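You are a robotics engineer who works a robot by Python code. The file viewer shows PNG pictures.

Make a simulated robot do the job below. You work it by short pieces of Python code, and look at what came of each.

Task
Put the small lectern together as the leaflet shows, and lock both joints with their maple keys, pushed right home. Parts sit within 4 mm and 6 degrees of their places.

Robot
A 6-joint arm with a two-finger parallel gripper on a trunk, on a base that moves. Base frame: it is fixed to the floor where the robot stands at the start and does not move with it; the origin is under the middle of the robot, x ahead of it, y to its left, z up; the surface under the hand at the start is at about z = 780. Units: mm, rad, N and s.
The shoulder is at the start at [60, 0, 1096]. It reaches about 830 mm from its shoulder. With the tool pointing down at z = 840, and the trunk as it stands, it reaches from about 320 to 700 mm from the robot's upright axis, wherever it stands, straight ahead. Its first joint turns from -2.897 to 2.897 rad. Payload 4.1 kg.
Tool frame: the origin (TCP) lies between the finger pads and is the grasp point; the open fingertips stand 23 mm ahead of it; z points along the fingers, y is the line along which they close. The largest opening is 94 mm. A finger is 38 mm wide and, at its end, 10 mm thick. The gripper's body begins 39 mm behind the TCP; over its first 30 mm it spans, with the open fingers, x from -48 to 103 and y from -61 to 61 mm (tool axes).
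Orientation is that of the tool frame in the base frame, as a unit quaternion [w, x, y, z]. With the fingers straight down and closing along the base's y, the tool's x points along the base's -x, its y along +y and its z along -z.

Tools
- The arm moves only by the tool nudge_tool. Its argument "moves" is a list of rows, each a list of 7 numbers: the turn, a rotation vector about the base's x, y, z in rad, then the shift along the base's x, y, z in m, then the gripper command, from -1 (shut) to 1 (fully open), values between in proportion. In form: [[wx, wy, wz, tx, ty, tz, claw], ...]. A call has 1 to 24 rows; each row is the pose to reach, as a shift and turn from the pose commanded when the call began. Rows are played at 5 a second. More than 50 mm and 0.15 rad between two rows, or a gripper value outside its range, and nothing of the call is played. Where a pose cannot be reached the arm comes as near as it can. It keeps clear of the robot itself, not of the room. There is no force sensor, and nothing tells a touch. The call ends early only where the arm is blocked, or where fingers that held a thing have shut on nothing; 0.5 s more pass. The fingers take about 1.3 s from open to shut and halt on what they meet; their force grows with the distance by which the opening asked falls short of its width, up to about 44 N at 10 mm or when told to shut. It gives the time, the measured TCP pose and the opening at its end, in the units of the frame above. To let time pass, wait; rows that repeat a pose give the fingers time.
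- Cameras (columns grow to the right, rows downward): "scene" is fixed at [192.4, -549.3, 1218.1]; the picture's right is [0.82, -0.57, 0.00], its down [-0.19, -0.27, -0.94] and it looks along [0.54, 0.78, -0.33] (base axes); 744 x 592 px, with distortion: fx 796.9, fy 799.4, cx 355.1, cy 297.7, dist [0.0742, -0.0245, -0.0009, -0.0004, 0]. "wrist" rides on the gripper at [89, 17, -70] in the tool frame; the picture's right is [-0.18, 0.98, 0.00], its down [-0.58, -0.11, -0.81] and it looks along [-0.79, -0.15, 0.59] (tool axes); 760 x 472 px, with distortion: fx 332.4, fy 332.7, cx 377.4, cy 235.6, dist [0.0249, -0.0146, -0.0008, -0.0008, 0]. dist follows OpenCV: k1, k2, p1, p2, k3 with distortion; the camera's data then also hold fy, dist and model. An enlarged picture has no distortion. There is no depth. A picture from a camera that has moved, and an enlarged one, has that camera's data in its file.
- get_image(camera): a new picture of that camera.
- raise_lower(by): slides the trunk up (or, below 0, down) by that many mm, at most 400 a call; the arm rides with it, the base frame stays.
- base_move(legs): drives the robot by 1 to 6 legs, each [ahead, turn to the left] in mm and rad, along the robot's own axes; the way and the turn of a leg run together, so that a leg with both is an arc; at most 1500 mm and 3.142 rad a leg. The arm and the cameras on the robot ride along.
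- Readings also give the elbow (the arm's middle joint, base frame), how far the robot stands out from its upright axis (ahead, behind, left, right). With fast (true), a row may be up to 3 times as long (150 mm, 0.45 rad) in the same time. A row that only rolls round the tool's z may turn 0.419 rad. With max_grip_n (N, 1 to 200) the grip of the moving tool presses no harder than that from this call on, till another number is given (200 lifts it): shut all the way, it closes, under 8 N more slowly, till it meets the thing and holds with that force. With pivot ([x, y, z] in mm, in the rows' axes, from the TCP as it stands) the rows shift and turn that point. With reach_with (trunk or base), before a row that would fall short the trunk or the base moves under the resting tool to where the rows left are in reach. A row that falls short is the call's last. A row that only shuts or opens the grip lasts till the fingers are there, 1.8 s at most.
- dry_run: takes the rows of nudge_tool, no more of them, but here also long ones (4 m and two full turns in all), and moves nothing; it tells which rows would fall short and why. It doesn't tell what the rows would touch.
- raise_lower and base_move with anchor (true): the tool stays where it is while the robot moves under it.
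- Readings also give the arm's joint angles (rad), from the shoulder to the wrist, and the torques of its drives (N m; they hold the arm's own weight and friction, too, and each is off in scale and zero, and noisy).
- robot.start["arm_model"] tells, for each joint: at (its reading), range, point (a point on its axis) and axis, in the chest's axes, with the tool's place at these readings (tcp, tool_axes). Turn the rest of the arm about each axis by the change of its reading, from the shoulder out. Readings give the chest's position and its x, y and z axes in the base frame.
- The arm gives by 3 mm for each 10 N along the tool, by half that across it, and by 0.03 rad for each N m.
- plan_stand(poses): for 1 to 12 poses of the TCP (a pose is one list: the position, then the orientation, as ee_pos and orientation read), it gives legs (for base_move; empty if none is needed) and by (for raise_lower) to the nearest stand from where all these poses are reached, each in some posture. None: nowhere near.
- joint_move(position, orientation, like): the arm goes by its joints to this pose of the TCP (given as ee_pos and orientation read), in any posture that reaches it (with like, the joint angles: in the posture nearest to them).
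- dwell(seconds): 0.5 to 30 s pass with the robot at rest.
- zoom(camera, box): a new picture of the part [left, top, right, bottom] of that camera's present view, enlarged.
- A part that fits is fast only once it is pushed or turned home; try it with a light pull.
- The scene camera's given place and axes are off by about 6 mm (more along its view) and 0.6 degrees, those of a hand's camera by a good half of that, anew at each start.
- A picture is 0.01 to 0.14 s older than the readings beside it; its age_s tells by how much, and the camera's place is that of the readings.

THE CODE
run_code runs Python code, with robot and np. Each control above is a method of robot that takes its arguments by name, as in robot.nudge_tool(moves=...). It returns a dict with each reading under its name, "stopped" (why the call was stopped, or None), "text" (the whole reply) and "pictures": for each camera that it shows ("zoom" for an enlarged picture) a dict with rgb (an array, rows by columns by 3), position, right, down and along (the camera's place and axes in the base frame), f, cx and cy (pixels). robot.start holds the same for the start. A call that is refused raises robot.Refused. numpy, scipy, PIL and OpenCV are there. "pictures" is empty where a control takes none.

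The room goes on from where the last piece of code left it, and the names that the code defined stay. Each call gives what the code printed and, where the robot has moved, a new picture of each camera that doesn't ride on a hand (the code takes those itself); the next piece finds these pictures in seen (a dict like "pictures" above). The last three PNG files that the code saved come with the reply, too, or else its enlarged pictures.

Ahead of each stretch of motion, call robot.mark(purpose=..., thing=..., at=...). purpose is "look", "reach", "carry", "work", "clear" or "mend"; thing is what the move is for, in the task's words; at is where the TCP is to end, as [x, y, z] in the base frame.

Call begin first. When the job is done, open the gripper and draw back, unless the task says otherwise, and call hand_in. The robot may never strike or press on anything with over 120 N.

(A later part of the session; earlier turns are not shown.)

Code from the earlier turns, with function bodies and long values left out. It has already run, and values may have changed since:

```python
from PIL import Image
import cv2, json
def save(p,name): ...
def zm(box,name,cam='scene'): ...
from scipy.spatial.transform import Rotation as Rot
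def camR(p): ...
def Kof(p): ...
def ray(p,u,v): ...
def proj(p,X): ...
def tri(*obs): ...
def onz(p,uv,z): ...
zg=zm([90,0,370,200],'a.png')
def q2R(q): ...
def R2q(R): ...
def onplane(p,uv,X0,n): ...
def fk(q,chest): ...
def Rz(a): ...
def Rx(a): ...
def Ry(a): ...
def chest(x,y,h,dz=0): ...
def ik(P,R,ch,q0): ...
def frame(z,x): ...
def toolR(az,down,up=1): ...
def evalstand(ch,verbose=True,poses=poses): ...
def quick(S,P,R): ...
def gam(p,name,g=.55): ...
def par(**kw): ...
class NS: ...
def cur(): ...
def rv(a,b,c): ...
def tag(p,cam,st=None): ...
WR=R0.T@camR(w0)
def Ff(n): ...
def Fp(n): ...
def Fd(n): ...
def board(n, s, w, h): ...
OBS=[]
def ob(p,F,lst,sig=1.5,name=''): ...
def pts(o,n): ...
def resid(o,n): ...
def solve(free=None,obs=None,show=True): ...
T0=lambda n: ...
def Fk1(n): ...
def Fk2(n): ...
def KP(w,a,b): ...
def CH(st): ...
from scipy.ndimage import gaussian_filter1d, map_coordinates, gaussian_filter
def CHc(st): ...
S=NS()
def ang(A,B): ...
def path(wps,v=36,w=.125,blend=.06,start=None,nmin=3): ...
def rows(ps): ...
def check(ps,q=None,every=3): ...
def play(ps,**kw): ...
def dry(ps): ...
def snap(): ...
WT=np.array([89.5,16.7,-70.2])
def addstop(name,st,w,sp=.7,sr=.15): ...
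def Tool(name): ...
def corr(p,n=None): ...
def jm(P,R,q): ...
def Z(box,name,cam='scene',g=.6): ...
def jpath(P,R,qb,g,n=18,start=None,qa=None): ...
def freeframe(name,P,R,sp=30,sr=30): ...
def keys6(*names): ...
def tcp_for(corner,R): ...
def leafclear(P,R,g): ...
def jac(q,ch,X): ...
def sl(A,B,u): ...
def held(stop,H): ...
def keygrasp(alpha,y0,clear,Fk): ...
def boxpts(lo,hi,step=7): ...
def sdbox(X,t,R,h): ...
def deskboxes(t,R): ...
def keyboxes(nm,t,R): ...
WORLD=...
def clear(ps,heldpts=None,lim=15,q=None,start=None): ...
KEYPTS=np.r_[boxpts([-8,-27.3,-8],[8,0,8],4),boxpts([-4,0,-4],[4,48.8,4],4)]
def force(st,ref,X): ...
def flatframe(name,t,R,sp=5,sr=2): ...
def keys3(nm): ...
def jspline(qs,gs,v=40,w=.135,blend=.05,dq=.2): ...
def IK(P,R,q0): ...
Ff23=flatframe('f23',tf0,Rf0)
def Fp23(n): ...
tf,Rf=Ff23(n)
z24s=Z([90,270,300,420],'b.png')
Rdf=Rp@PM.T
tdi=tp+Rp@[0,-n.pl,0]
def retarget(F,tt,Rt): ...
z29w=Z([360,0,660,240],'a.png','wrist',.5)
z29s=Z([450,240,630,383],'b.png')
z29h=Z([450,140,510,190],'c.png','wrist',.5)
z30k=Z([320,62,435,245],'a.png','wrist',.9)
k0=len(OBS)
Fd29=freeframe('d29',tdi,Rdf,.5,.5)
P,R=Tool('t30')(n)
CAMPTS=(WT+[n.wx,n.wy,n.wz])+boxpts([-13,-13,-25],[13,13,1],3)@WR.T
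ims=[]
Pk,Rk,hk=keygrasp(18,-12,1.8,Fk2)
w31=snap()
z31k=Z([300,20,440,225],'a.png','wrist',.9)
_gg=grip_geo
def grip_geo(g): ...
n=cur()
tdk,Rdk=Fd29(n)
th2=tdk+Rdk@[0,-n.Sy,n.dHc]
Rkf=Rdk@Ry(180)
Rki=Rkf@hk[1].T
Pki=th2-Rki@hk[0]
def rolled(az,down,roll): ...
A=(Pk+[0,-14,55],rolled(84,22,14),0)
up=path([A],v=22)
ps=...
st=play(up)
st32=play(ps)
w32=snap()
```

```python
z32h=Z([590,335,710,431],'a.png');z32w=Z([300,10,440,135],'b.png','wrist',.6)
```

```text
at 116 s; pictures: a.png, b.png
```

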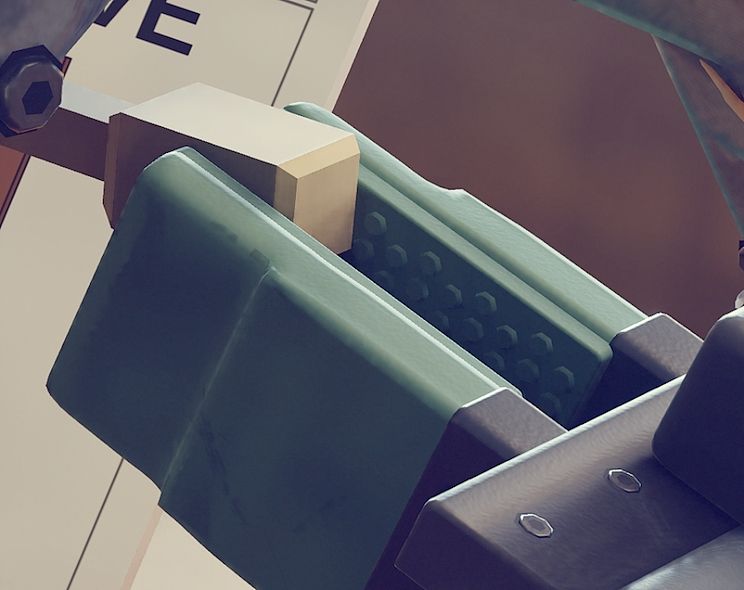

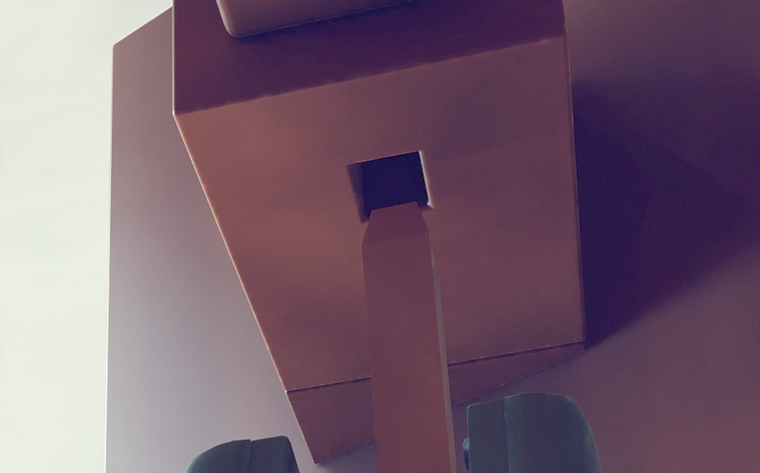

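```python
Hk2=freeframe('hk2',hk[0],hk[1],1.0,.5);F32=held('t32',Hk2);k0=len(OBS)
ob(z31k,held('t31',Hk2),[(KP('tip',-1,1),(375.5,104)),(KP('tip',1,1),(402.5,99.5)),(KP('s',-1,1),(370,125)),(KP('s',1,1),(410,119)),(KP('front',-1,1),(368.5,312)),(KP('f',-1,1),(356.5,323))],1.2,'k31w')
ob(z32w,F32,[(KP('tip',-1,1),(371,209)),(KP('tip',1,1),(416,201)),(KP('s',-1,1),(362,243)),(KP('s',1,1),(428,233))],1.5,'k32w')
ob(z32h,F32,[(KP('rear',1,-1),(297,179)),(KP('rear',-1,-1),(360,151)),(KP('rear',-1,1),(351,249)),(KP('r',1,-1),(277,165)),(KP('r',-1,-1),(355,133)),(KP('f',1,-1),(123,111)),(KP('f',-1,-1),(197,82)),(KP('front',1,-1),(109,117)),(KP('front',1,1),(103,201))],1.2,'k32s')
ob(z32h,Tool('t32'),[('(-scx,scy1,scz)',(536,524)),('(-scx,scy2,scz)',(625,481))],1.5,'g32')
ob(z32w,Fd29,[('(Sx,-Sy,0)',(173,114)),('(-Sx,-Sy,0)',(567,35)),('(Sx,-Sy,dseam)',(285,391)),('(-Sx,-Sy,dseam)',(585,341)),('B(Sx/np.cos(np.radians(dt)),-Sy,0)',(315,464)),('(Hx,-Sy,dHc-Hz)',(346,164)),('(-Hx,-Sy,dHc-Hz)',(423,149)),('(-Hx,-Sy,dHc+Hz)',(434,209)),('(Hx,-Sy,dHc+Hz)',(360,223))],1.3,'d32w')
solve(keys6('t32','hk2','d29','t29'),OBS[k0:]+[o for o in OBS[:k0] if o['name'] in('d29s','d29w','d29h','f29w')]);n=cur();t,R=F32(n);tdk,Rdk=Fd29(n);th2=tdk+Rdk@[0,-n.Sy,n.dHc];Rkf=Rdk@Ry(180)
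print('tip rel hole',Rdk.T@(t+R@[0,n.ul,0]-th2),'rot',np.degrees(Rot.from_matrix(R@Rkf.T).as_rotvec()));print(Tool('t32')(n)[0]-S.P)
```

```text
t32_x=-0.83(0.3), t32_y=-1.75(0.2), t32_z=-0.09(0.2), t32_a=0.14(0.1), t32_b=-0.07(0.1), t32_c=0.11(0.1), hk2_x=0.37(0.1), hk2_y=-0.08(0.1), hk2_z=0.28(0.2), hk2_a=0.26(0.2), hk2_b=1.06(0.2), hk2_c=-0.05(0.3), d29_x=0.10(0.2), d29_y=0.43(0.2), d29_z=0.15(0.2), d29_a=0.02(0.1), d29_b=0.07(0.1), d29_c=-0.23(0.1), t29_x=1.16(0.4), t29_y=-0.22(0.4), t29_z=-0.26(0.3), t29_a=0.05(0.1), t29_b=-0.04(0.1), t29_c=-0.00(0.1)
k31w 1.1/2.7 | k32w 0.9/1.7 | k32s 2.3/7.8 | g32 0.8/1.5 | d32w 1.3/3.4 | d29s 0.5/0.6 | d29w 1.0/2.2 | d29h 3.4/4.8 | f29w 0.4/0.7
tip rel hole [-0.79 -7.77 -1.9 ] rot [-0.99 -0.29 -0.16]
[-1.08  0.06 -0.91]
at 116 s; pictures: none, as the robot has not moved
```

```python
print(resid([o for o in OBS if o['name']=='k32s'][0],cur()).T)
par(kf=(2,1))
for o in OBS:
    if any(',-kc,' in e for e in o['ex']):
        o['ex']=[e.replace(',-kc,',',-kf,') for e in o['ex']];o['code']=compile('['+','.join(o['ex'])+']','','eval')
KN=('k1s','k2s','k1w','k3','k6','k13','k15w','f15w','k15s','k22','k30','k31w','k32w','k32s','g32','d32w','d29s','d29w','d29h','f29w')
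solve(keys6('t13','t15','hk','k23','t30','t32','hk2','d29','t29')+'kw kh kl kc kf ki uw uh ul uc ui k1x k1y k1a k1t k2x k2y k2a k2t'.split(),[o for o in OBS if o['name'] in KN])
n=cur();t,R=F32(n);tdk,Rdk=Fd29(n);th2=tdk+Rdk@[0,-n.Sy,n.dHc];Rkf=Rdk@Ry(180)
print('tip rel hole',Rdk.T@(t+R@[0,n.ul,0]-th2),'rot',np.degrees(Rot.from_matrix(R@Rkf.T).as_rotvec()));print(Tool('t32')(n)[0]-S.P)
for nm in('k32s','k31w','d32w'):print(resid([o for o in OBS if o['name']==nm][0],cur()).T)
```

```text
[[ 0.75  0.13 -0.54 -0.51 -1.91 -2.98 -0.29  3.09  1.21]
 [-1.    1.42  0.12 -0.3   0.6  -0.11 -0.6  -3.04  7.84]]
t13_x=-0.61(0.1), t13_y=-0.39(0.2), t13_z=0.24(0.4), t13_a=0.03(0.1), t13_b=-0.00(0.1), t13_c=0.06(0.1), t15_x=-1.27(0.2), t15_y=-1.28(0.2), t15_z=-0.43(0.2), t15_a=-0.04(0.1), t15_b=-0.10(0.1), t15_c=0.16(0.1), hk_x=0.09(0.2), hk_y=0.29(0.2), hk_z=-0.58(0.3), hk_a=-0.01(0.3), hk_b=0.10(0.3), hk_c=0.03(0.7), k23_x=-0.00(0.4), k23_y=-0.66(0.4), k23_z=-0.08(0.3), k23_a=0.63(0.4), k23_b=-0.67(0.5), k23_c=-0.73(0.4), t30_x=-0.87(0.1), t30_y=-0.57(0.2), t30_z=-0.27(0.4), t30_a=0.01(0.1), t30_b=0.04(0.1), t30_c=0.11(0.1), t32_x=-0.84(0.3), t32_y=-1.77(0.2), t32_z=-0.11(0.2), t32_a=0.10(0.1), t32_b=-0.07(0.1), t32_c=0.09(0.1), hk2_x=0.41(0.1), hk2_y=-0.04(0.1), hk2_z=0.72(0.2), hk2_a=0.30(0.2), hk2_b=1.13(0.2), hk2_c=-0.11(0.3), d29_x=0.12(0.2), d29_y=0.46(0.2), d29_z=0.12(0.2), d29_a=0.02(0.1), d29_b=0.08(0.1), d29_c=-0.23(0.1), t29_x=1.18(0.4), t29_y=-0.19(0.4), t29_z=-0.28(0.3), t29_a=0.04(0.1), t29_b=-0.03(0.1), t29_c=-0.00(0.1), kw=8.00(0.0), kh=8.01(0.0), kl=27.92(0.1), kc=1.99(0.1), kf=2.80(0.1), ki=1.56(0.0), uw=3.97(0.1), uh=4.05(0.1), ul=48.36(0.2), uc=6.01(0.1), ui=1.23(0.1), k1x=648.84(0.1), k1y=151.48(0.1), k1a=-11.18(0.1), k1t=-5.21(0.1), k2x=491.67(0.1), k2y=341.26(0.2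), k2a=-6.27(0.1), k2t=-5.15(0.1)
k1s 1.0/2.9 | k2s 0.9/2.6 | k1w 0.9/2.0 | k3 0.7/1.3 | k6 0.7/1.8 | k13 0.8/2.1 | k15w 0.7/1.4 | f15w 0.8/1.9 | k15s 0.7/1.3 | k22 0.8/2.3 | k30 0.8/2.7 | d29s 0.4/0.6 | d29w 1.0/2.2 | d29h 3.4/4.9 | f29w 0.3/0.7 | k31w 0.8/2.0 | k32w 0.8/1.4 | k32s 1.8/5.3 | g32 0.8/1.5 | d32w 1.3/3.4
tip rel hole [-0.78 -7.78 -1.88] rot [-1.08 -0.34 -0.24]
[-1.09  0.04 -0.92]
[[ 0.99 -0.04 -0.31  0.59 -0.36 -2.11  1.01  0.23 -1.27]
 [-0.7   1.88 -1.33 -0.02  0.69  0.26 -0.4  -3.62  5.31]]
[[-0.39 -0.28 -0.54 -0.44 -2.04  0.14]
 [ 0.48 -0.28  0.48 -1.15  0.25  0.21]]
[[ 0.83 -0.49  0.22 -0.48 -0.09  2.49 -1.97 -1.69  3.4 ]
 [-0.11 -0.29 -0.24 -0.27  0.57  0.48  1.56 -0.54 -1.79]]
at 116 s; pictures: none, as the robot has not moved
```

```python
par(kif=(1.8,1))
for o in OBS:
    if any('(kw-ki),0,' in e for e in o['ex']):
        o['ex']=[e.replace('-ki)','-kif)') if '(kw-ki),0,' in e else e for e in o['ex']];o['code']=compile('['+','.join(o['ex'])+']','','eval')
def edgeobs(p,F,edges,rad=6,sig=1.,name=''):
    n=cur();c=corr(p);im=gaussian_filter((p['rgb']/255.)**.6,(1,1,0));ex=[];uv=[];nr=[];t,R=F(n)
    for a,b,m in edges:
        A,B_=[np.array(eval(e,{'B':lambda *x:board(n,*x),'np':np},n.__dict__),float) for e in(a,b)];ua,ub=proj(c,[t+R@A,t+R@B_]);d=(ub-ua)/np.linalg.norm(ub-ua);nn=np.array([-d[1],d[0]])
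        for s in np.linspace(0,1,m):
            u=proj(c,t+R@(A+(B_-A)*s))[0];k=np.arange(-rad,rad+.01,.25);G=u+k[:,None,None]*nn+np.arange(-3,4)[None,:,None]*d
            v=np.stack([map_coordinates(im[...,j],[G[...,1],G[...,0]],order=1,mode='nearest').mean(1) for j in range(3)],1);g=gaussian_filter1d(np.linalg.norm(np.gradient(v,axis=0),axis=1),2)
            ex.append(f'np.array({a})*{1-s}+np.array({b})*{s}');uv.append(u+k[g.argmax()]*nn);nr.append(nn)
    ob(p,F,list(zip(ex,uv)),sig,name);OBS[-1]['nrm']=np.array(nr);print(name,resid(OBS[-1],n).ravel())
edgeobs(z32h,F32,[('(uw,8,uh)','(uw,24,uh)',4),('(uw,7,-uh)','(uw,13,-uh)',2),('(kw,-5,-kh)','(kw,-23,-kh)',4),('(-kw,-5,-kh)','(-kw,-23,-kh)',4)],rad=4,name='k32e')
KN+=('k32e',)
solve(keys6('t13','t15','hk','k23','t30','t32','hk2','d29','t29')+'kw kh kl kc kf ki kif uw uh ul uc ui k1x k1y k1a k1t k2x k2y k2a k2t'.split(),[o for o in OBS if o['name'] in KN])
n=cur();t,R=F32(n);tdk,Rdk=Fd29(n);th2=tdk+Rdk@[0,-n.Sy,n.dHc];Rkf=Rdk@Ry(180)
print('tip rel hole',Rdk.T@(t+R@[0,n.ul,0]-th2),'rot',np.degrees(Rot.from_matrix(R@Rkf.T).as_rotvec()))
```

```text
k32e [ 1.    1.25  2.75  2.    1.    1.5  -0.75 -0.75 -0.75 -0.5  -0.25  0.    0.   -0.  ]
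t13_x=-0.60(0.1), t13_y=-0.36(0.2), t13_z=0.15(0.4), t13_a=0.03(0.1), t13_b=-0.01(0.1), t13_c=0.08(0.1), t15_x=-1.26(0.2), t15_y=-1.25(0.2), t15_z=-0.43(0.2), t15_a=-0.06(0.1), t15_b=-0.09(0.1), t15_c=0.18(0.1), hk_x=0.24(0.2), hk_y=0.13(0.2), hk_z=-0.38(0.3), hk_a=-0.23(0.3), hk_b=0.08(0.3), hk_c=-0.08(0.7), k23_x=0.00(0.4), k23_y=-0.36(0.4), k23_z=-0.08(0.3), k23_a=0.76(0.4), k23_b=-0.65(0.5), k23_c=-0.61(0.4), t30_x=-0.87(0.1), t30_y=-0.57(0.2), t30_z=-0.35(0.4), t30_a=0.00(0.1), t30_b=0.05(0.1), t30_c=0.12(0.1), t32_x=-0.90(0.3), t32_y=-1.75(0.2), t32_z=-0.17(0.2), t32_a=0.06(0.1), t32_b=-0.07(0.1), t32_c=0.11(0.1), hk2_x=0.52(0.1), hk2_y=-0.13(0.1), hk2_z=0.95(0.2), hk2_a=0.13(0.2), hk2_b=1.23(0.1), hk2_c=-0.16(0.2), d29_x=0.05(0.2), d29_y=0.54(0.2), d29_z=0.05(0.2), d29_a=0.00(0.1), d29_b=0.07(0.1), d29_c=-0.23(0.1), t29_x=1.14(0.4), t29_y=-0.14(0.4), t29_z=-0.32(0.3), t29_a=0.04(0.1), t29_b=-0.03(0.1), t29_c=-0.00(0.1), kw=8.01(0.0), kh=8.01(0.0), kl=28.15(0.1), kc=1.98(0.1), kf=3.07(0.1), ki=1.47(0.0), kif=2.01(0.1), uw=3.99(0.0), uh=4.06(0.0), ul=48.04(0.2), uc=6.02(0.1), ui=1.26(0.1), k1x=648.87(0.1), k1y=151.72(0.1), k1a=-11.16(0.1), k1t=-5.17(0.1), k2x=491.69(0.1), k2y=341.48(0.2), k2a=-6.26(0.1), k2t=-5.12(0.1)
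k1s 0.8/1.6 | k2s 0.7/1.8 | k1w 0.9/2.0 | k3 0.6/0.9 | k6 0.6/1.5 | k13 0.6/1.4 | k15w 0.5/1.3 | f15w 0.8/1.9 | k15s 0.7/1.3 | k22 0.9/2.2 | k30 0.5/1.2 | d29s 0.4/0.7 | d29w 1.0/2.1 | d29h 3.4/5.0 | f29w 0.3/0.6 | k31w 0.5/1.3 | k32w 0.8/1.4 | k32s 0.9/2.2 | g32 0.8/1.4 | d32w 1.4/3.3 | k32e 0.4/1.3
tip rel hole [-0.83 -7.9  -2.05] rot [-1.21 -0.44 -0.07]
at 116 s; pictures: none, as the robot has not moved
```

```python
K2,K2R=retarget(F32,th2,Rkf);ay=Rdk[:,1]
ps=[(K2-ay*d,K2R,0) for d in(54.5,52.5,50,47,44,40,36,32,29,27)]
clear(ps+[(K2+ay*2,K2R,0)],lim=16);d_=dry(ps+[(K2+ay*2,K2R,0)]);print(d_);assert d_.startswith('every')
robot.mark(purpose='work',thing='second maple key',at=list(map(float,K2)))
st33=play(ps);w33=snap();addstop('t33',S.st,w33);z33k=Z([300,20,440,225],'a.png','wrist',.6);z33s=Z([470,300,720,499],'b.png');print(force(st33,st32,th2))
```

```text
11 rows, max step 29.0 0.022 {('cam', 'others'): (14.0, 0), ('fing', 'post'): (7.4, 10), ('fing', 'dsock'): (2.7, 10), ('cam', 'base'): (10.6, 10), ('cam', 'base2'): (11.1, 10), ('cam', 'base3'): (14.6, 10)}
every row is in reach
t 118.2 cmd [ 698.03 -190.34  950.06] ee-cmd [ 0.97 -0.06  1.74] rot [ 0.93 -0.16 -0.22] grip 14.9 q [-0.054, 0.998, 0.0, 1.573, -1.492, -1.943, 0.616] tau [-4.2, -17.03, -0.17, -4.03, -0.39, 0.42, -0.18] trunk [-446.0, 144.0]
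cam-based tool - cmd [-0.36 -0.55  1.07] [ 1.02 -0.42 -0.22]
fk - cmd [ 1.83 -0.53  4.25] [ 1.08 -0.76 -0.31]
[ 0.95 -4.08  4.68]
at 118 s; pictures: scene, a.png, b.png
```

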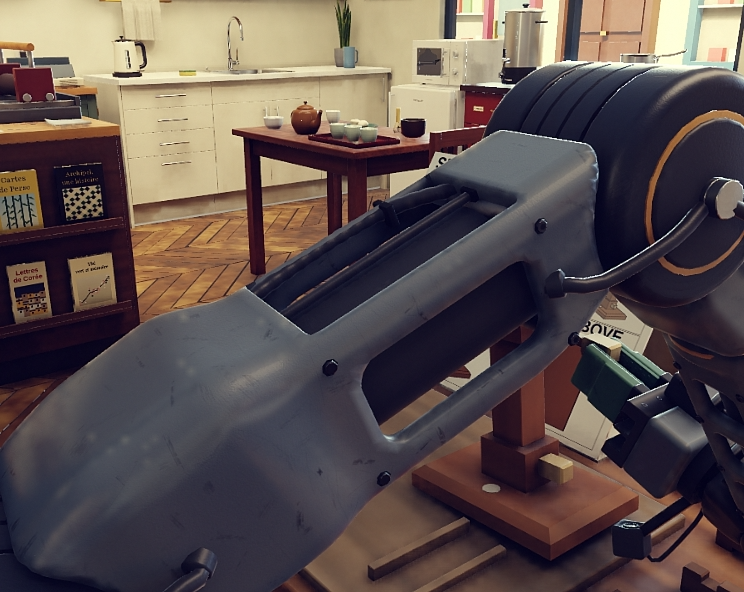

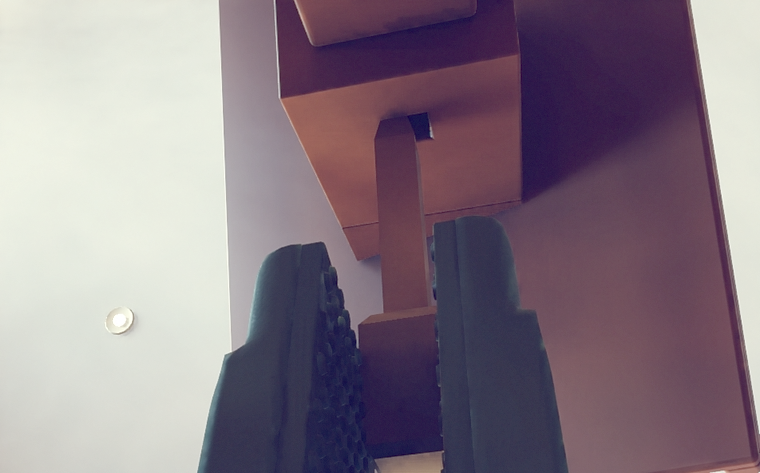

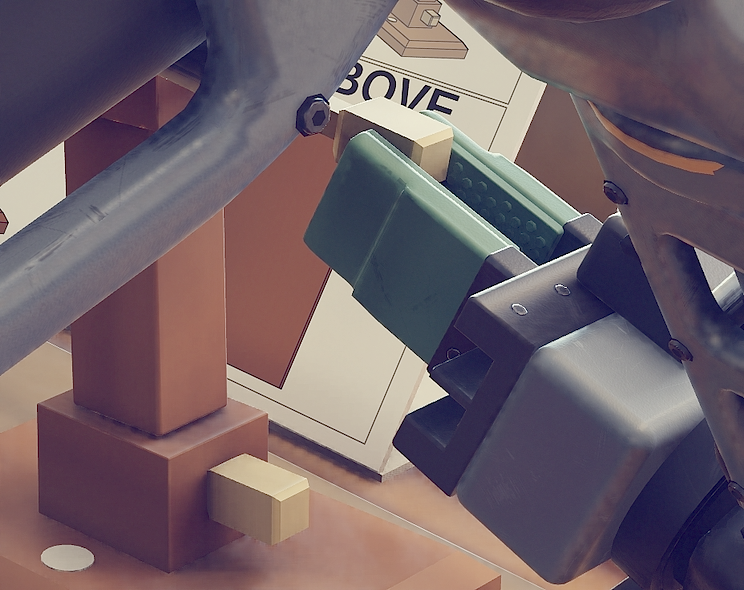

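```python
z33w=Z([300,10,440,135],'b.png','wrist',.6);z33t=Z([355,52,415,90],'a.png','wrist',.55);z33h=Z([565,325,685,421],'c.png')
```

```text
at 118 s; pictures: b.png, a.png, c.png
```

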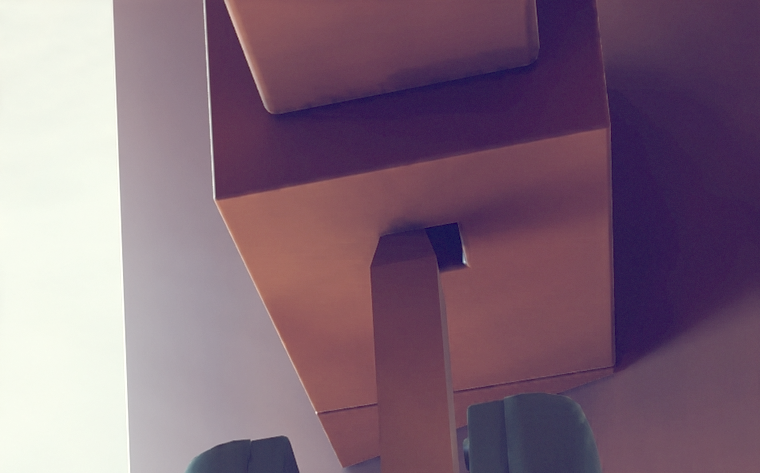

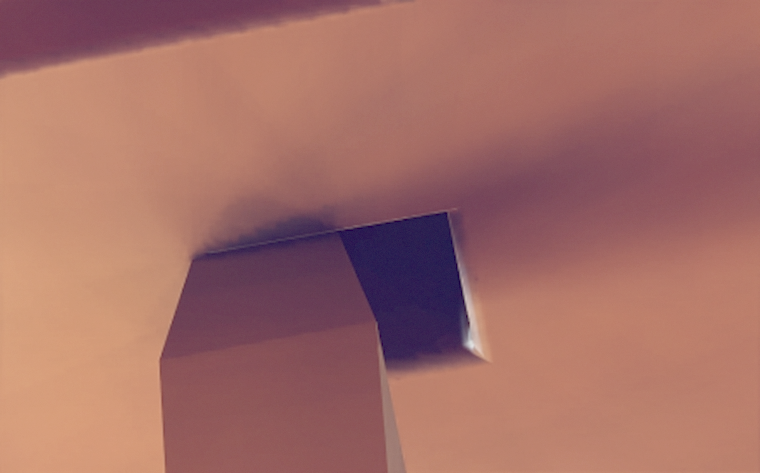

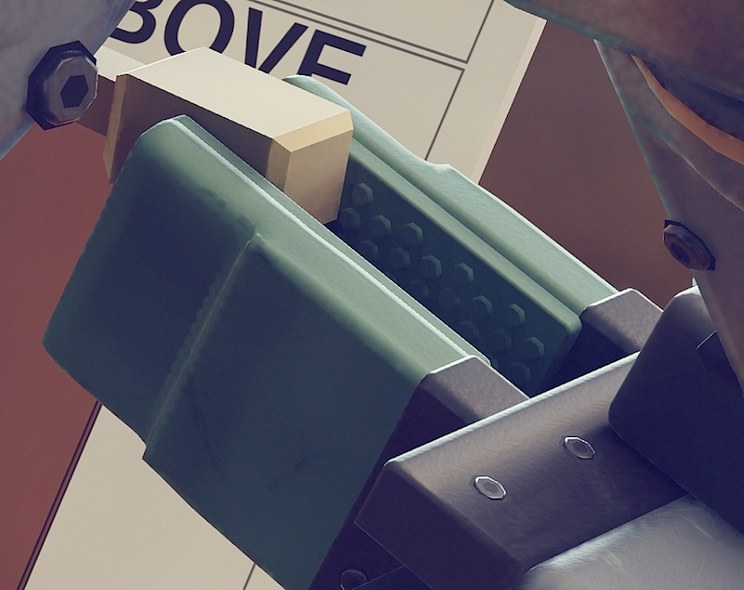

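```python
robot.mark(purpose='mend',thing='second maple key',at=list(map(float,K2-ay*52)))
ps=[(K2-ay*d,K2R,0) for d in(29,32,35,38,41,43.5,45.5,47,48.5,50,52)]
st34=play(ps);w34=snap();addstop('t34',S.st,w34);z34k=Z([300,20,440,225],None,'wrist',.6);z34w=Z([300,10,440,135],'a.png','wrist',.6);z34h=Z([585,335,705,431],'b.png');z34f=Z([400,410,660,592],'c.png');print(force(st34,st32,th2))
```

```text
t 120.6 cmd [ 698.76 -215.33  950.06] ee-cmd [-0.86  1.33  0.54] rot [ 0.16 -0.03 -0.02] grip 14.9 q [-0.005, 1.004, 0.0, 1.555, -1.539, -1.957, 0.63] tau [-1.5, -18.11, -0.31, -4.8, 0.55, -0.88, -0.17] trunk [-446.0, 144.0]
cam-based tool - cmd [-1.26  1.1   0.7 ] [ 0.17 -0.34 -0.  ]
fk - cmd [1.35 1.38 2.21] [ 0.14 -0.6  -0.14]
[0.87 1.26 0.04]
at 121 s; pictures: scene, a.png, b.png, c.png
```

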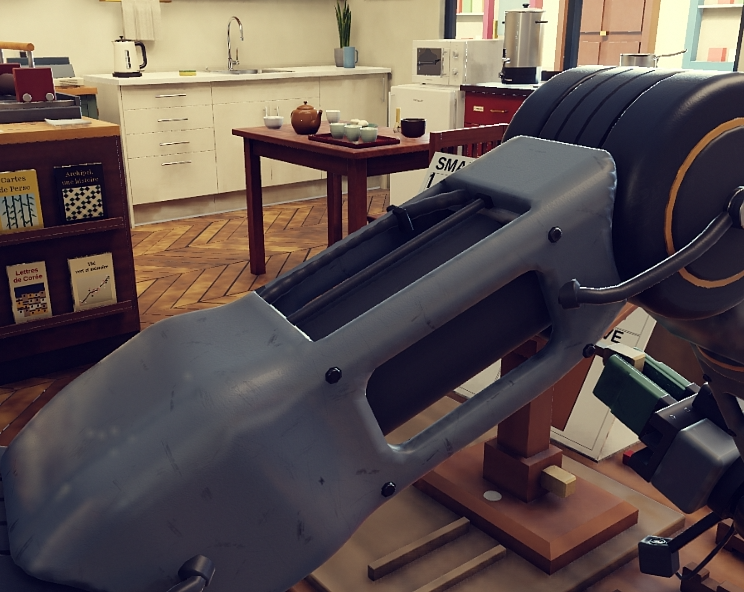

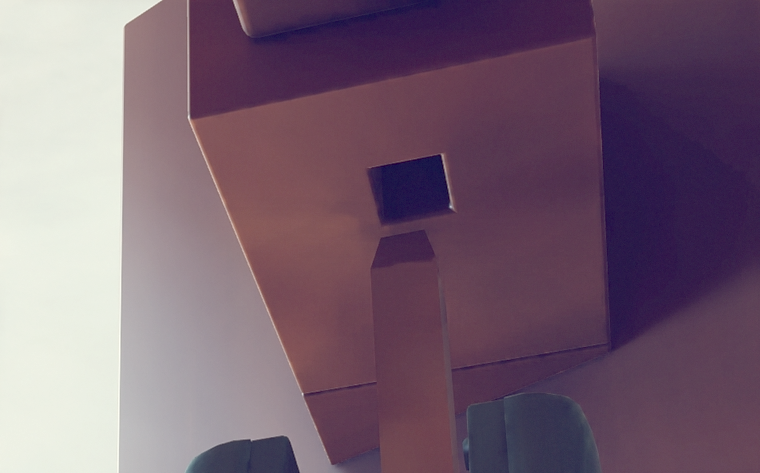

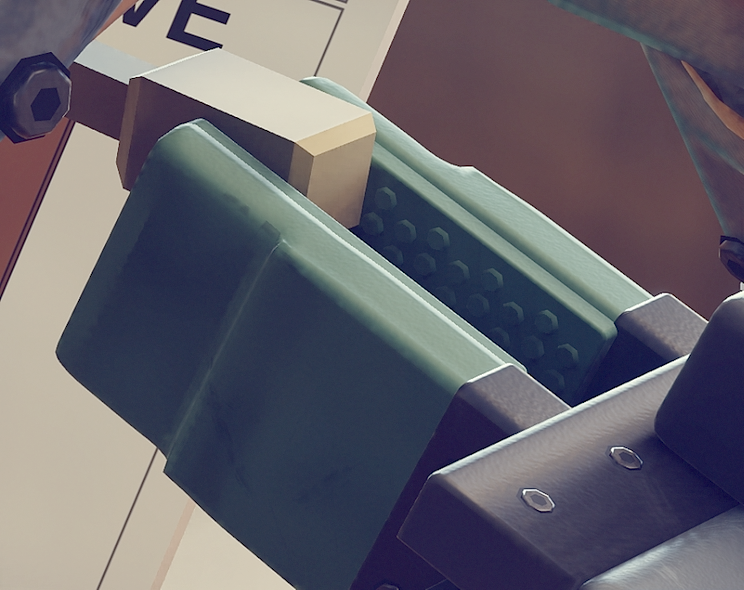

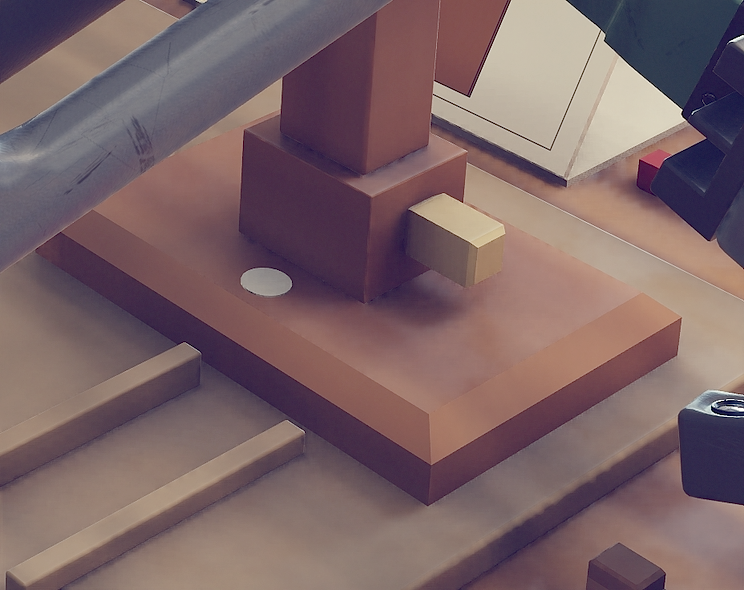

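```python
n=cur();a,A=Hk2(n);Hk3=freeframe('hk3',a,A,1.0,.3);par(hk3_b=(0,6),hk3_y=(0,.15));F34=held('t34',Hk3);k0=len(OBS)
Fd34=freeframe('d34',tdk,Rdk,1.0,.4);par(d34_z=(0,.15),d34_c=(0,1.5))
ob(z34w,F34,[(KP('tip',-1,1),(381,237)),(KP('tip',1,1),(425,230)),(KP('s',-1,1),(371,268)),(KP('s',1,1),(436,258))],1.2,'k34w')
ob(z34h,F34,[(KP('rear',1,-1),(313,157)),(KP('rear',-1,-1),(376,131)),(KP('rear',-1,1),(359,226)),(KP('r',1,-1),(295,142)),(KP('r',-1,-1),(372,112)),(KP('f',1,-1),(143,76)),(KP('f',-1,-1),(216,48)),(KP('front',1,-1),(129,80)),(KP('front',1,1),(116,163))],1.2,'k34s')
ob(z34h,Tool('t34'),[('(-scx,scy1,scz)',(538,500)),('(-scx,scy2,scz)',(626,458))],1.5,'g34')
DF=['(Sx,-Sy,0)','(-Sx,-Sy,0)','(Sx,-Sy,dseam)','(-Sx,-Sy,dseam)','B(Sx/np.cos(np.radians(dt)),-Sy,0)','(Hx,-Sy,dHc-Hz)','(-Hx,-Sy,dHc-Hz)','(-Hx,-Sy,dHc+Hz)','(Hx,-Sy,dHc+Hz)']
ob(z34w,Fd34,list(zip(DF,[(189,120),(597,35),(302,394),(609,344),(332,465),(366,168),(446,152),(457,212),(380,226)])),1.3,'d34w')
solve(keys6('t34','hk3','d34'),OBS[k0:])
edgeobs(z34h,F34,[('(uw,8,uh)','(uw,15,uh)',2),('(uw,7,-uh)','(uw,13,-uh)',2),('(kw,-5,-kh)','(kw,-23,-kh)',4),('(-kw,-5,-kh)','(-kw,-23,-kh)',4)],rad=4,name='k34e')
edgeobs(z34k,F34,[('(-uw,6,uh)','(-uw,38,uh)',5),('(-5,0,kh-kif)','(3,0,kh-kif)',2),('(-5,-kl+kc,kh)','(2,-kl+kc,kh)',2)],rad=3,name='k34e2')
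edgeobs(w34,Fd34,[('B(dhi,-70,0)','B(dhi,80,0)',5),('B(-dlo,-90,0)','B(-dlo,60,0)',5),('B(-55,-dW,0)','B(-35,-dW,0)',2)],rad=2,sig=1.,name='d34e')
solve(keys6('t34','hk3','d34'),OBS[k0:])
n=cur();t,R=F34(n);tdk2,Rdk2=Fd34(n);th2=tdk2+Rdk2@[0,-n.Sy,n.dHc];Rkf=Rdk2@Ry(180)
print('tip rel hole',Rdk2.T@(t+R@[0,n.ul,0]-th2),'rot',np.degrees(Rot.from_matrix(R@Rkf.T).as_rotvec()));print(Tool('t34')(n)[0]-S.P)
a,A=held('t34',Hk2)(n);print('as it was held before',Rdk.T@(a+A@[0,n.ul,0]-tdk)-[0,-n.Sy,n.dHc])
```

```text
t34_x=1.21(0.5), t34_y=-0.48(0.3), t34_z=-0.64(0.3), t34_a=0.03(0.1), t34_b=0.01(0.1), t34_c=-0.14(0.1), hk3_x=-1.37(0.1), hk3_y=0.19(0.1), hk3_z=-0.12(0.2), hk3_a=-0.04(0.2), hk3_b=-3.35(0.3), hk3_c=0.10(0.2), d34_x=-0.52(0.5), d34_y=-0.14(0.5), d34_z=-0.03(0.1), d34_a=-0.08(0.2), d34_b=-0.01(0.2), d34_c=0.13(0.3)
k34w 0.7/1.1 | k34s 2.7/7.3 | g34 0.4/0.7 | d34w 1.5/3.7
k34e [-1.    4.   -0.75  2.    0.75  0.75  0.75  0.75  1.    0.75  1.    0.5 ]
k34e2 [0.75 1.   0.5  3.   0.75 1.5  1.75 2.5  2.5 ]
d34e [ 2.   -1.   -1.   -2.   -1.25 -2.   -2.   -2.   -2.    1.25  2.    2.  ]
t34_x=0.84(0.4), t34_y=-0.78(0.3), t34_z=-0.45(0.2), t34_a=-0.02(0.1), t34_b=0.01(0.1), t34_c=-0.16(0.1), hk3_x=-1.28(0.1), hk3_y=-0.01(0.1), hk3_z=0.08(0.1), hk3_a=-0.22(0.1), hk3_b=-3.56(0.1), hk3_c=0.14(0.2), d34_x=-0.96(0.5), d34_y=-0.64(0.4), d34_z=-0.10(0.2), d34_a=0.04(0.2), d34_b=-0.15(0.2), d34_c=0.34(0.2)
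k34w 0.8/1.4 | k34s 2.8/7.4 | g34 0.5/0.7 | d34w 1.6/3.9 | k34e 1.6/4.5 | k34e2 1.0/2.6 | d34e 1.4/2.2
tip rel hole [ 2.05 -3.47  5.63] rot [ 3.63  0.42 -0.4 ]
[-0.22  0.44  0.17]
as it was held before [ 1.38 -3.64  1.3 ]
at 121 s; pictures: none, as the robot has not moved
```

```python
o=[o for o in OBS if o['name']=='k34s'][0];print(resid(o,cur()).T)
K2,K2R=retarget(F34,th2,Rkf);ay=Rdk2[:,1]
ps=[(S.P+(K2-ay*51.5-S.P)*u,sl(S.R,K2R,u),0) for u in(.3,.75,1)]+[(K2-ay*50.3,K2R,0)]
clear(ps+[(K2+ay*2,K2R,0)],lim=16)
robot.mark(purpose='mend',thing='second maple key',at=list(map(float,ps[-1][0])))
st35=play(ps);w35=snap();addstop('t35',S.st,w35);z35w=Z([300,10,440,135],'a.png','wrist',.6);z35h=Z([585,335,705,431],'b.png');z35t=Z([350,45,410,83],'c.png','wrist',.55)
```

```text
[[ 2.28  1.65  1.49  1.54  0.94 -7.38 -3.82 -0.73 -2.67]
 [-0.27  0.99 -1.1   1.07  1.08 -2.27 -2.45 -4.04  4.36]]
5 rows, max step 52.3 0.029 {('cam', 'others'): (14.3, 1), ('fing', 'post'): (10.0, 4), ('fing', 'dsock'): (5.2, 4)}
t 121.7 cmd [ 697.36 -215.46  949.31] ee-cmd [0.24 0.96 1.49] rot [0.21 0.14 0.02] grip 14.9 q [0.003, 0.981, 0.0, 1.56, -1.585, -1.918, 0.632] tau [-2.02, -18.86, -0.12, -5.7, 0.66, -0.85, -0.22] trunk [-446.0, 144.0]
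cam-based tool - cmd [-0.69  1.42  0.69] [0.28 0.01 0.13]
fk - cmd [1.7  0.4  3.16] [ 0.31 -0.5  -0.03]
at 122 s; pictures: scene, a.png, b.png, c.png
```

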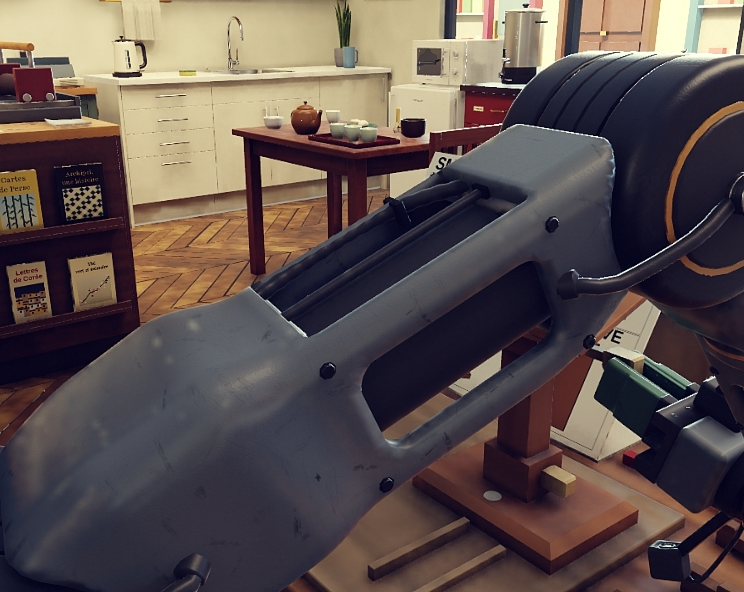

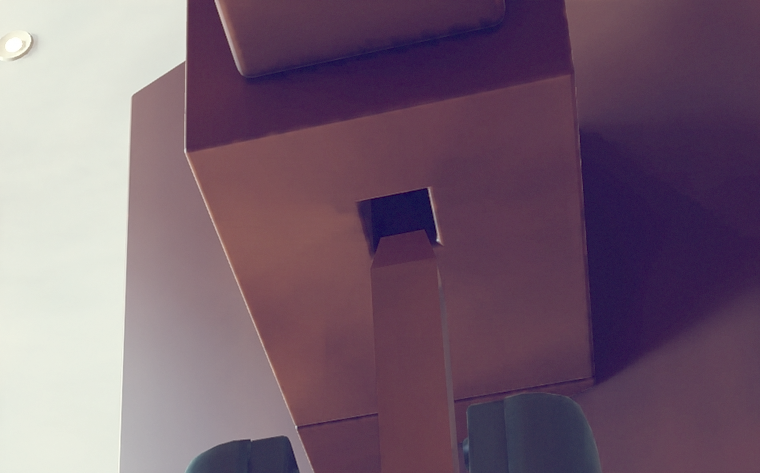

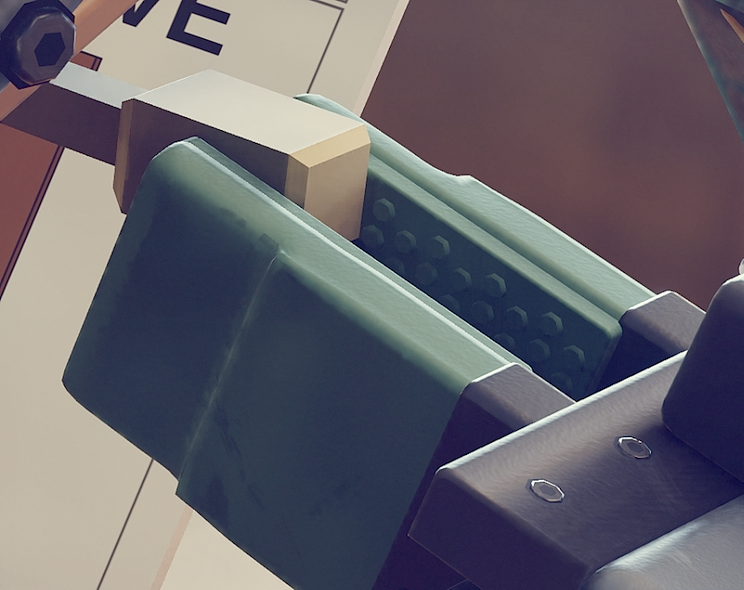

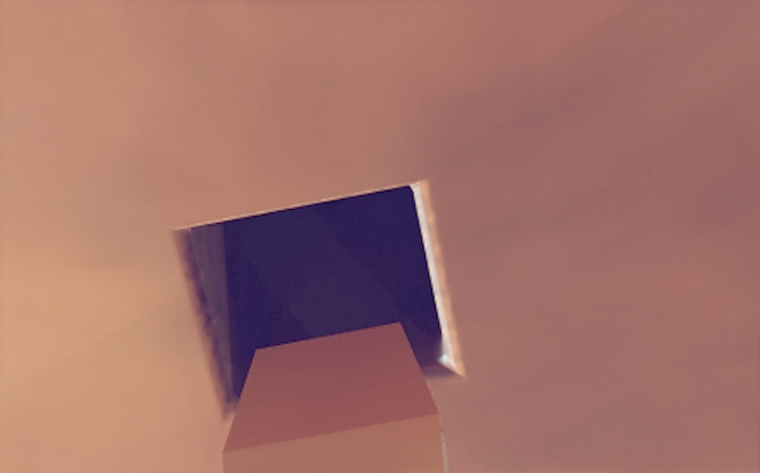

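```python
F35=held('t35',Hk3);k1=len(OBS)
ob(z35t,F35,[(KP('tip',-1,1),(256,349)),(KP('tip',1,1),(400,322)),(KP('s',-1,1),(223,451)),(KP('s',1,1),(437,412))],3,'k35w')
ob(z35h,F35,[(KP('rear',1,-1),(308,169)),(KP('rear',-1,-1),(371,142)),(KP('rear',-1,1),(360,237)),(KP('r',1,-1),(289,154)),(KP('r',-1,-1),(366,123)),(KP('f',1,-1),(135,98)),(KP('f',-1,-1),(209,69)),(KP('front',1,-1),(121,103)),(KP('front',1,1),(113,186))],1.2,'k35s')
ob(z35h,Tool('t35'),[('(-scx,scy1,scz)',(547,490)),('(-scx,scy2,scz)',(635,447))],1.5,'g35')
ob(z35w,Fd34,[(e,u) for e,u in zip(DF,[(185,153),(574,73),(295,427),(594,378),None,(356,202),(432,186),(443,246),(371,260)]) if u],1.3,'d35w')
edgeobs(z35h,F35,[('(uw,8,uh)','(uw,26,uh)',4),('(uw,7,-uh)','(uw,17,-uh)',3),('(kw,-5,-kh)','(kw,-23,-kh)',4),('(-kw,-5,-kh)','(-kw,-23,-kh)',4)],rad=8,name='k35e')
solve(keys6('t34','t35','hk3','d34'),[o for o in OBS[k0:] if o['name']!='d34e'])
n=cur();t,R=F35(n);tdk2,Rdk2=Fd34(n);th2=tdk2+Rdk2@[0,-n.Sy,n.dHc];Rkf=Rdk2@Ry(180)
print('tip rel hole',Rdk2.T@(t+R@[0,n.ul,0]-th2),'rot',np.degrees(Rot.from_matrix(R@Rkf.T).as_rotvec()));print(Tool('t35')(n)[0]-S.P)
for nm in('k35s','k34s','d35w'):print(resid([o for o in OBS if o['name']==nm][0],cur()).T)
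print(proj(corr(z35t),[th2+Rdk2@[a*4.5,0,b*4.5] for a,b in((1,-1),(-1,-1),(-1,1),(1,1))]))
```

```text
k35e [ 6.5   6.25  8.   -7.5   6.75 -6.   -8.   -8.   -7.5  -8.   -8.    8.   -7.25 -7.5  -8.  ]
t34_x=1.42(0.4), t34_y=-0.54(0.3), t34_z=-0.70(0.2), t34_a=-0.03(0.1), t34_b=0.01(0.1), t34_c=-0.28(0.1), t35_x=0.46(0.4), t35_y=-2.29(0.3), t35_z=-1.22(0.2), t35_a=0.20(0.1), t35_b=-0.08(0.1), t35_c=-0.19(0.1), hk3_x=-1.29(0.1), hk3_y=0.06(0.1), hk3_z=0.13(0.1), hk3_a=-0.15(0.1), hk3_b=-3.61(0.1), hk3_c=-0.00(0.2), d34_x=-0.04(0.4), d34_y=-0.08(0.4), d34_z=-0.05(0.1), d34_a=-0.04(0.2), d34_b=-0.03(0.1), d34_c=0.09(0.2)
k34w 0.9/1.4 | k34s 2.6/6.8 | g34 0.6/0.8 | d34w 1.6/3.4 | k34e 1.8/5.2 | k34e2 0.9/2.6 | k35w 0.7/1.5 | k35s 3.0/7.4 | g35 0.4/0.6 | d35w 1.2/2.2 | k35e 6.9/14.6
tip rel hole [-0.43 -4.41  0.08] rot [ 0.42 -0.07  0.17]
[ 0.23 -1.1  -0.13]
[[ 1.99  1.    0.29  1.49  0.46 -7.38 -5.24 -0.32 -2.11]
 [-1.13  0.35  0.23  0.91  0.96 -2.63 -2.85 -4.53  5.61]]
[[ 2.17  1.89  1.83  1.43  1.26 -6.84 -2.89 -0.09 -1.93]
 [ 0.05  1.28 -0.98  1.4   1.36 -2.18 -2.41 -3.99  4.24]]
[[ 0.06  0.52  0.37 -0.15  2.24 -1.71 -1.37  2.11]
 [-0.62 -0.29  0.37 -1.08 -0.03  1.96 -0.58 -1.73]]
[[183.32 233.15]
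 [419.73 187.18]
 [457.   375.92]
 [232.14 418.08]]
at 122 s; pictures: none, as the robot has not moved
```

```python
def KP(w,a,b):
    return {'rear':f'({a}*(kw-ki),-kl,{b}*(kh-ki))','r':f'({a}*kw,-kl+kc,{b}*kh)','f':f'({a}*kw,-kf,{b}*kh)','front':f'({a}*(kw-kif),0,{b}*(kh-kif))','s':f'({a}*uw,ul-uc,{b}*uh)','tip':f'({a}*(uw-ui),ul,{b}*(uh-ui))'}[w]
OBS[:]=[o for o in OBS if o['name'] not in('k34e','k34e2','k35e','d34e')]
for o in OBS[k0:]:
    o['ex']=[(e.replace('-ki)','-kif)') if '(kw-ki),0,' in e else e).replace(',-kc,',',-kf,') for e in o['ex']];o['code']=compile('['+','.join(o['ex'])+']','','eval')
solve(keys6('t34','t35','hk3','d34'),OBS[k0:],show=False)
edgeobs(z35h,F35,[('(uw,10,uh)','(uw,26,uh)',4),('(uw,7,-uh)','(uw,17,-uh)',3),('(kw,-5,-kh)','(kw,-23,-kh)',4),('(-kw,-5,-kh)','(-kw,-23,-kh)',4)],rad=5,name='k35e')
solve(keys6('t34','t35','hk3','d34'),OBS[k0:])
n=cur();t,R=F35(n);tdk2,Rdk2=Fd34(n);th2=tdk2+Rdk2@[0,-n.Sy,n.dHc];Rkf=Rdk2@Ry(180)
print('tip rel hole',Rdk2.T@(t+R@[0,n.ul,0]-th2),'rot',np.degrees(Rot.from_matrix(R@Rkf.T).as_rotvec()));print(Tool('t35')(n)[0]-S.P)
```

```text
k35e [-0.75 -1.   -1.5   1.5  -0.5  -0.75 -4.25  0.75  0.75  0.5   0.25  0.75  0.5   0.5   0.25]
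t34_x=0.99(0.4), t34_y=-0.51(0.3), t34_z=-0.56(0.2), t34_a=0.06(0.1), t34_b=0.01(0.1), t34_c=-0.08(0.1), t35_x=-0.06(0.3), t35_y=-2.43(0.3), t35_z=-1.03(0.2), t35_a=0.15(0.1), t35_b=-0.07(0.1), t35_c=-0.03(0.1), hk3_x=-1.33(0.1), hk3_y=0.06(0.1), hk3_z=0.08(0.1), hk3_a=-0.17(0.1), hk3_b=-3.52(0.1), hk3_c=0.08(0.2), d34_x=-0.85(0.4), d34_y=-0.32(0.4), d34_z=-0.02(0.1), d34_a=-0.07(0.2), d34_b=-0.03(0.1), d34_c=0.26(0.2)
k34w 0.7/1.3 | k34s 0.9/2.1 | g34 0.5/0.8 | d34w 1.5/3.4 | k35w 0.9/1.8 | k35s 0.8/1.7 | g35 0.6/1.1 | d35w 1.2/2.1 | k35e 1.1/3.5
tip rel hole [-0.47 -4.38  0.1 ] rot [0.32 0.01 0.21]
[-0.29 -1.25  0.06]
at 122 s; pictures: none, as the robot has not moved
```

```python
ay=Rdk2[:,1]*[1,1,0];K2=S.P+ay*(4.38+n.ul)+[.1,0,-.1];K2R=S.R.copy()
robot.mark(purpose='work',thing='second maple key',at=list(map(float,K2)))
st36=play([(K2-ay*d,K2R,0) for d in(51,49,47,45,43,41)]);w36=snap();addstop('t36',S.st,w36);z36w=Z([300,10,440,135],'a.png','wrist',.6);z36s=Z([470,300,720,499],'b.png');z36t=Z([350,60,410,98],'c.png','wrist',.55);print(force(st36,st35,th2))
```

```text
t 123.2 cmd [ 697.08 -204.04  949.21] ee-cmd [ 0.22  0.14 -0.01] rot [ 0.33  0.16 -0.09] grip 14.9 q [-0.019, 0.979, 0.0, 1.567, -1.567, -1.906, 0.627] tau [-1.59, -18.09, -0.08, -5.17, 0.51, -0.76, -0.06] trunk [-446.0, 144.0]
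cam-based tool - cmd [-0.21  0.31 -0.25] [ 0.42 -0.13  0.06]
fk - cmd [2.41 0.07 3.02] [ 0.38 -0.49 -0.08]
[0.85 1.21 1.16]
at 123 s; pictures: scene, a.png, b.png, c.png
```

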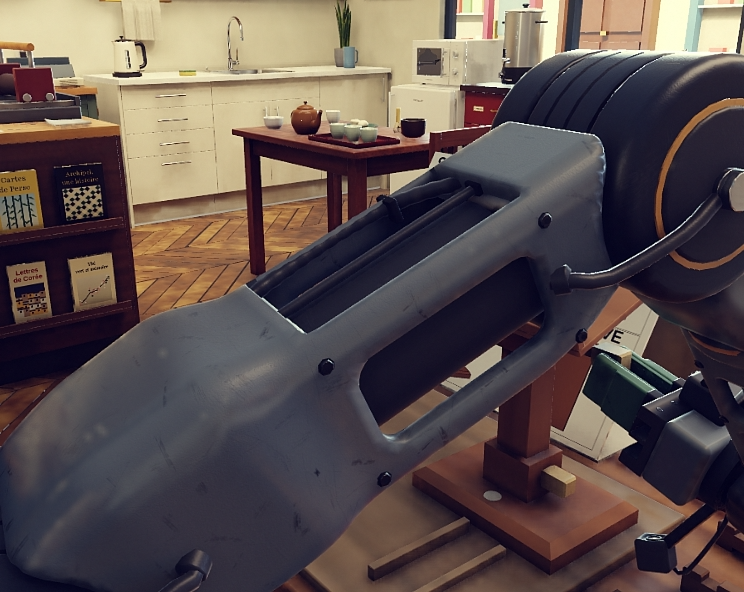

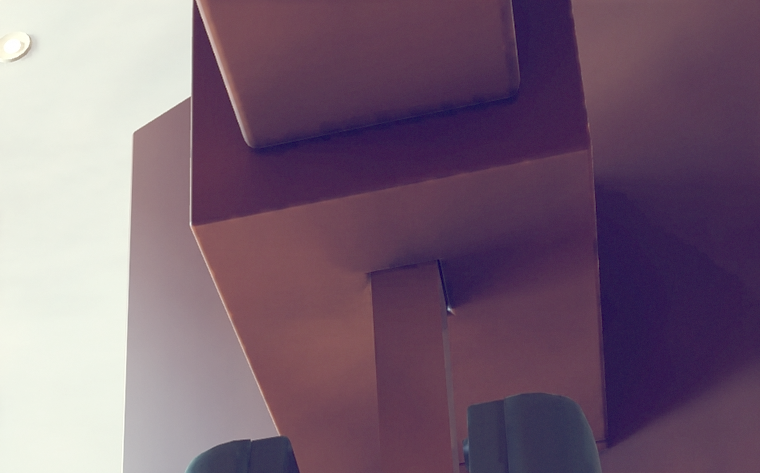

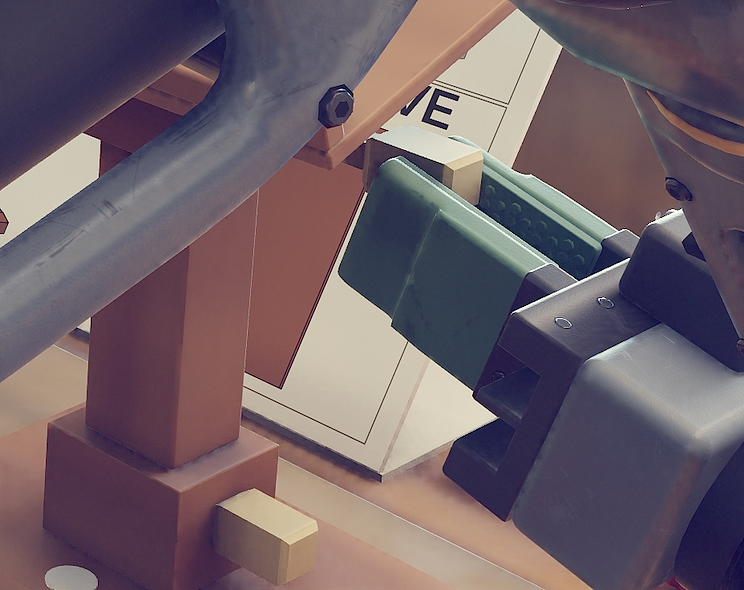

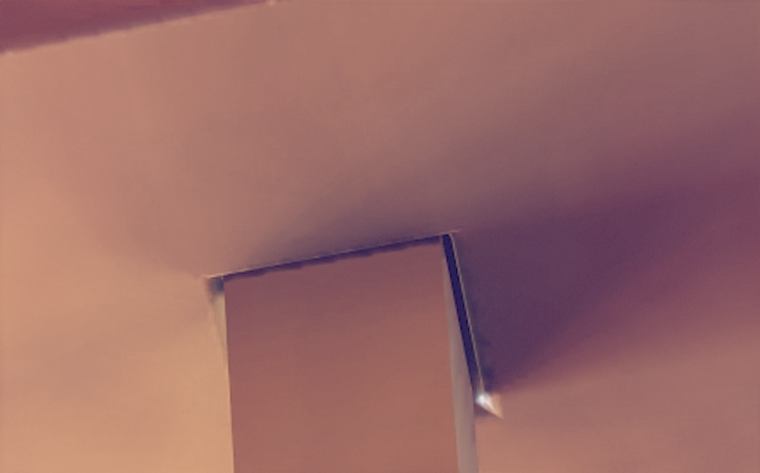

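```python
K2=K2+[-.15,0,0]
st37=play([(K2-ay*d,K2R,0) for d in(39,36,33,30,27,25)]);w37=snap();addstop('t37',S.st,w37);z37k=Z([300,20,440,225],'a.png','wrist',.6);z37s=Z([470,300,720,499],'b.png');print(force(st37,st35,th2))
```

```text
t 124.8 cmd [ 696.39 -188.05  949.21] ee-cmd [0.61 1.65 1.89] rot [-0.19 -0.04  0.06] grip 14.9 q [-0.052, 0.969, 0.0, 1.583, -1.548, -1.881, 0.618] tau [-1.74, -17.87, -0.56, -5.52, 0.64, -0.81, -0.11] trunk [-446.0, 144.0]
cam-based tool - cmd [-0.2   1.71 -0.04] [-0.11 -0.22  0.09]
fk - cmd [2.21 1.15 2.88] [-0.13 -0.55 -0.04]
[0.22 0.74 0.75]
at 125 s; pictures: scene, a.png, b.png
```

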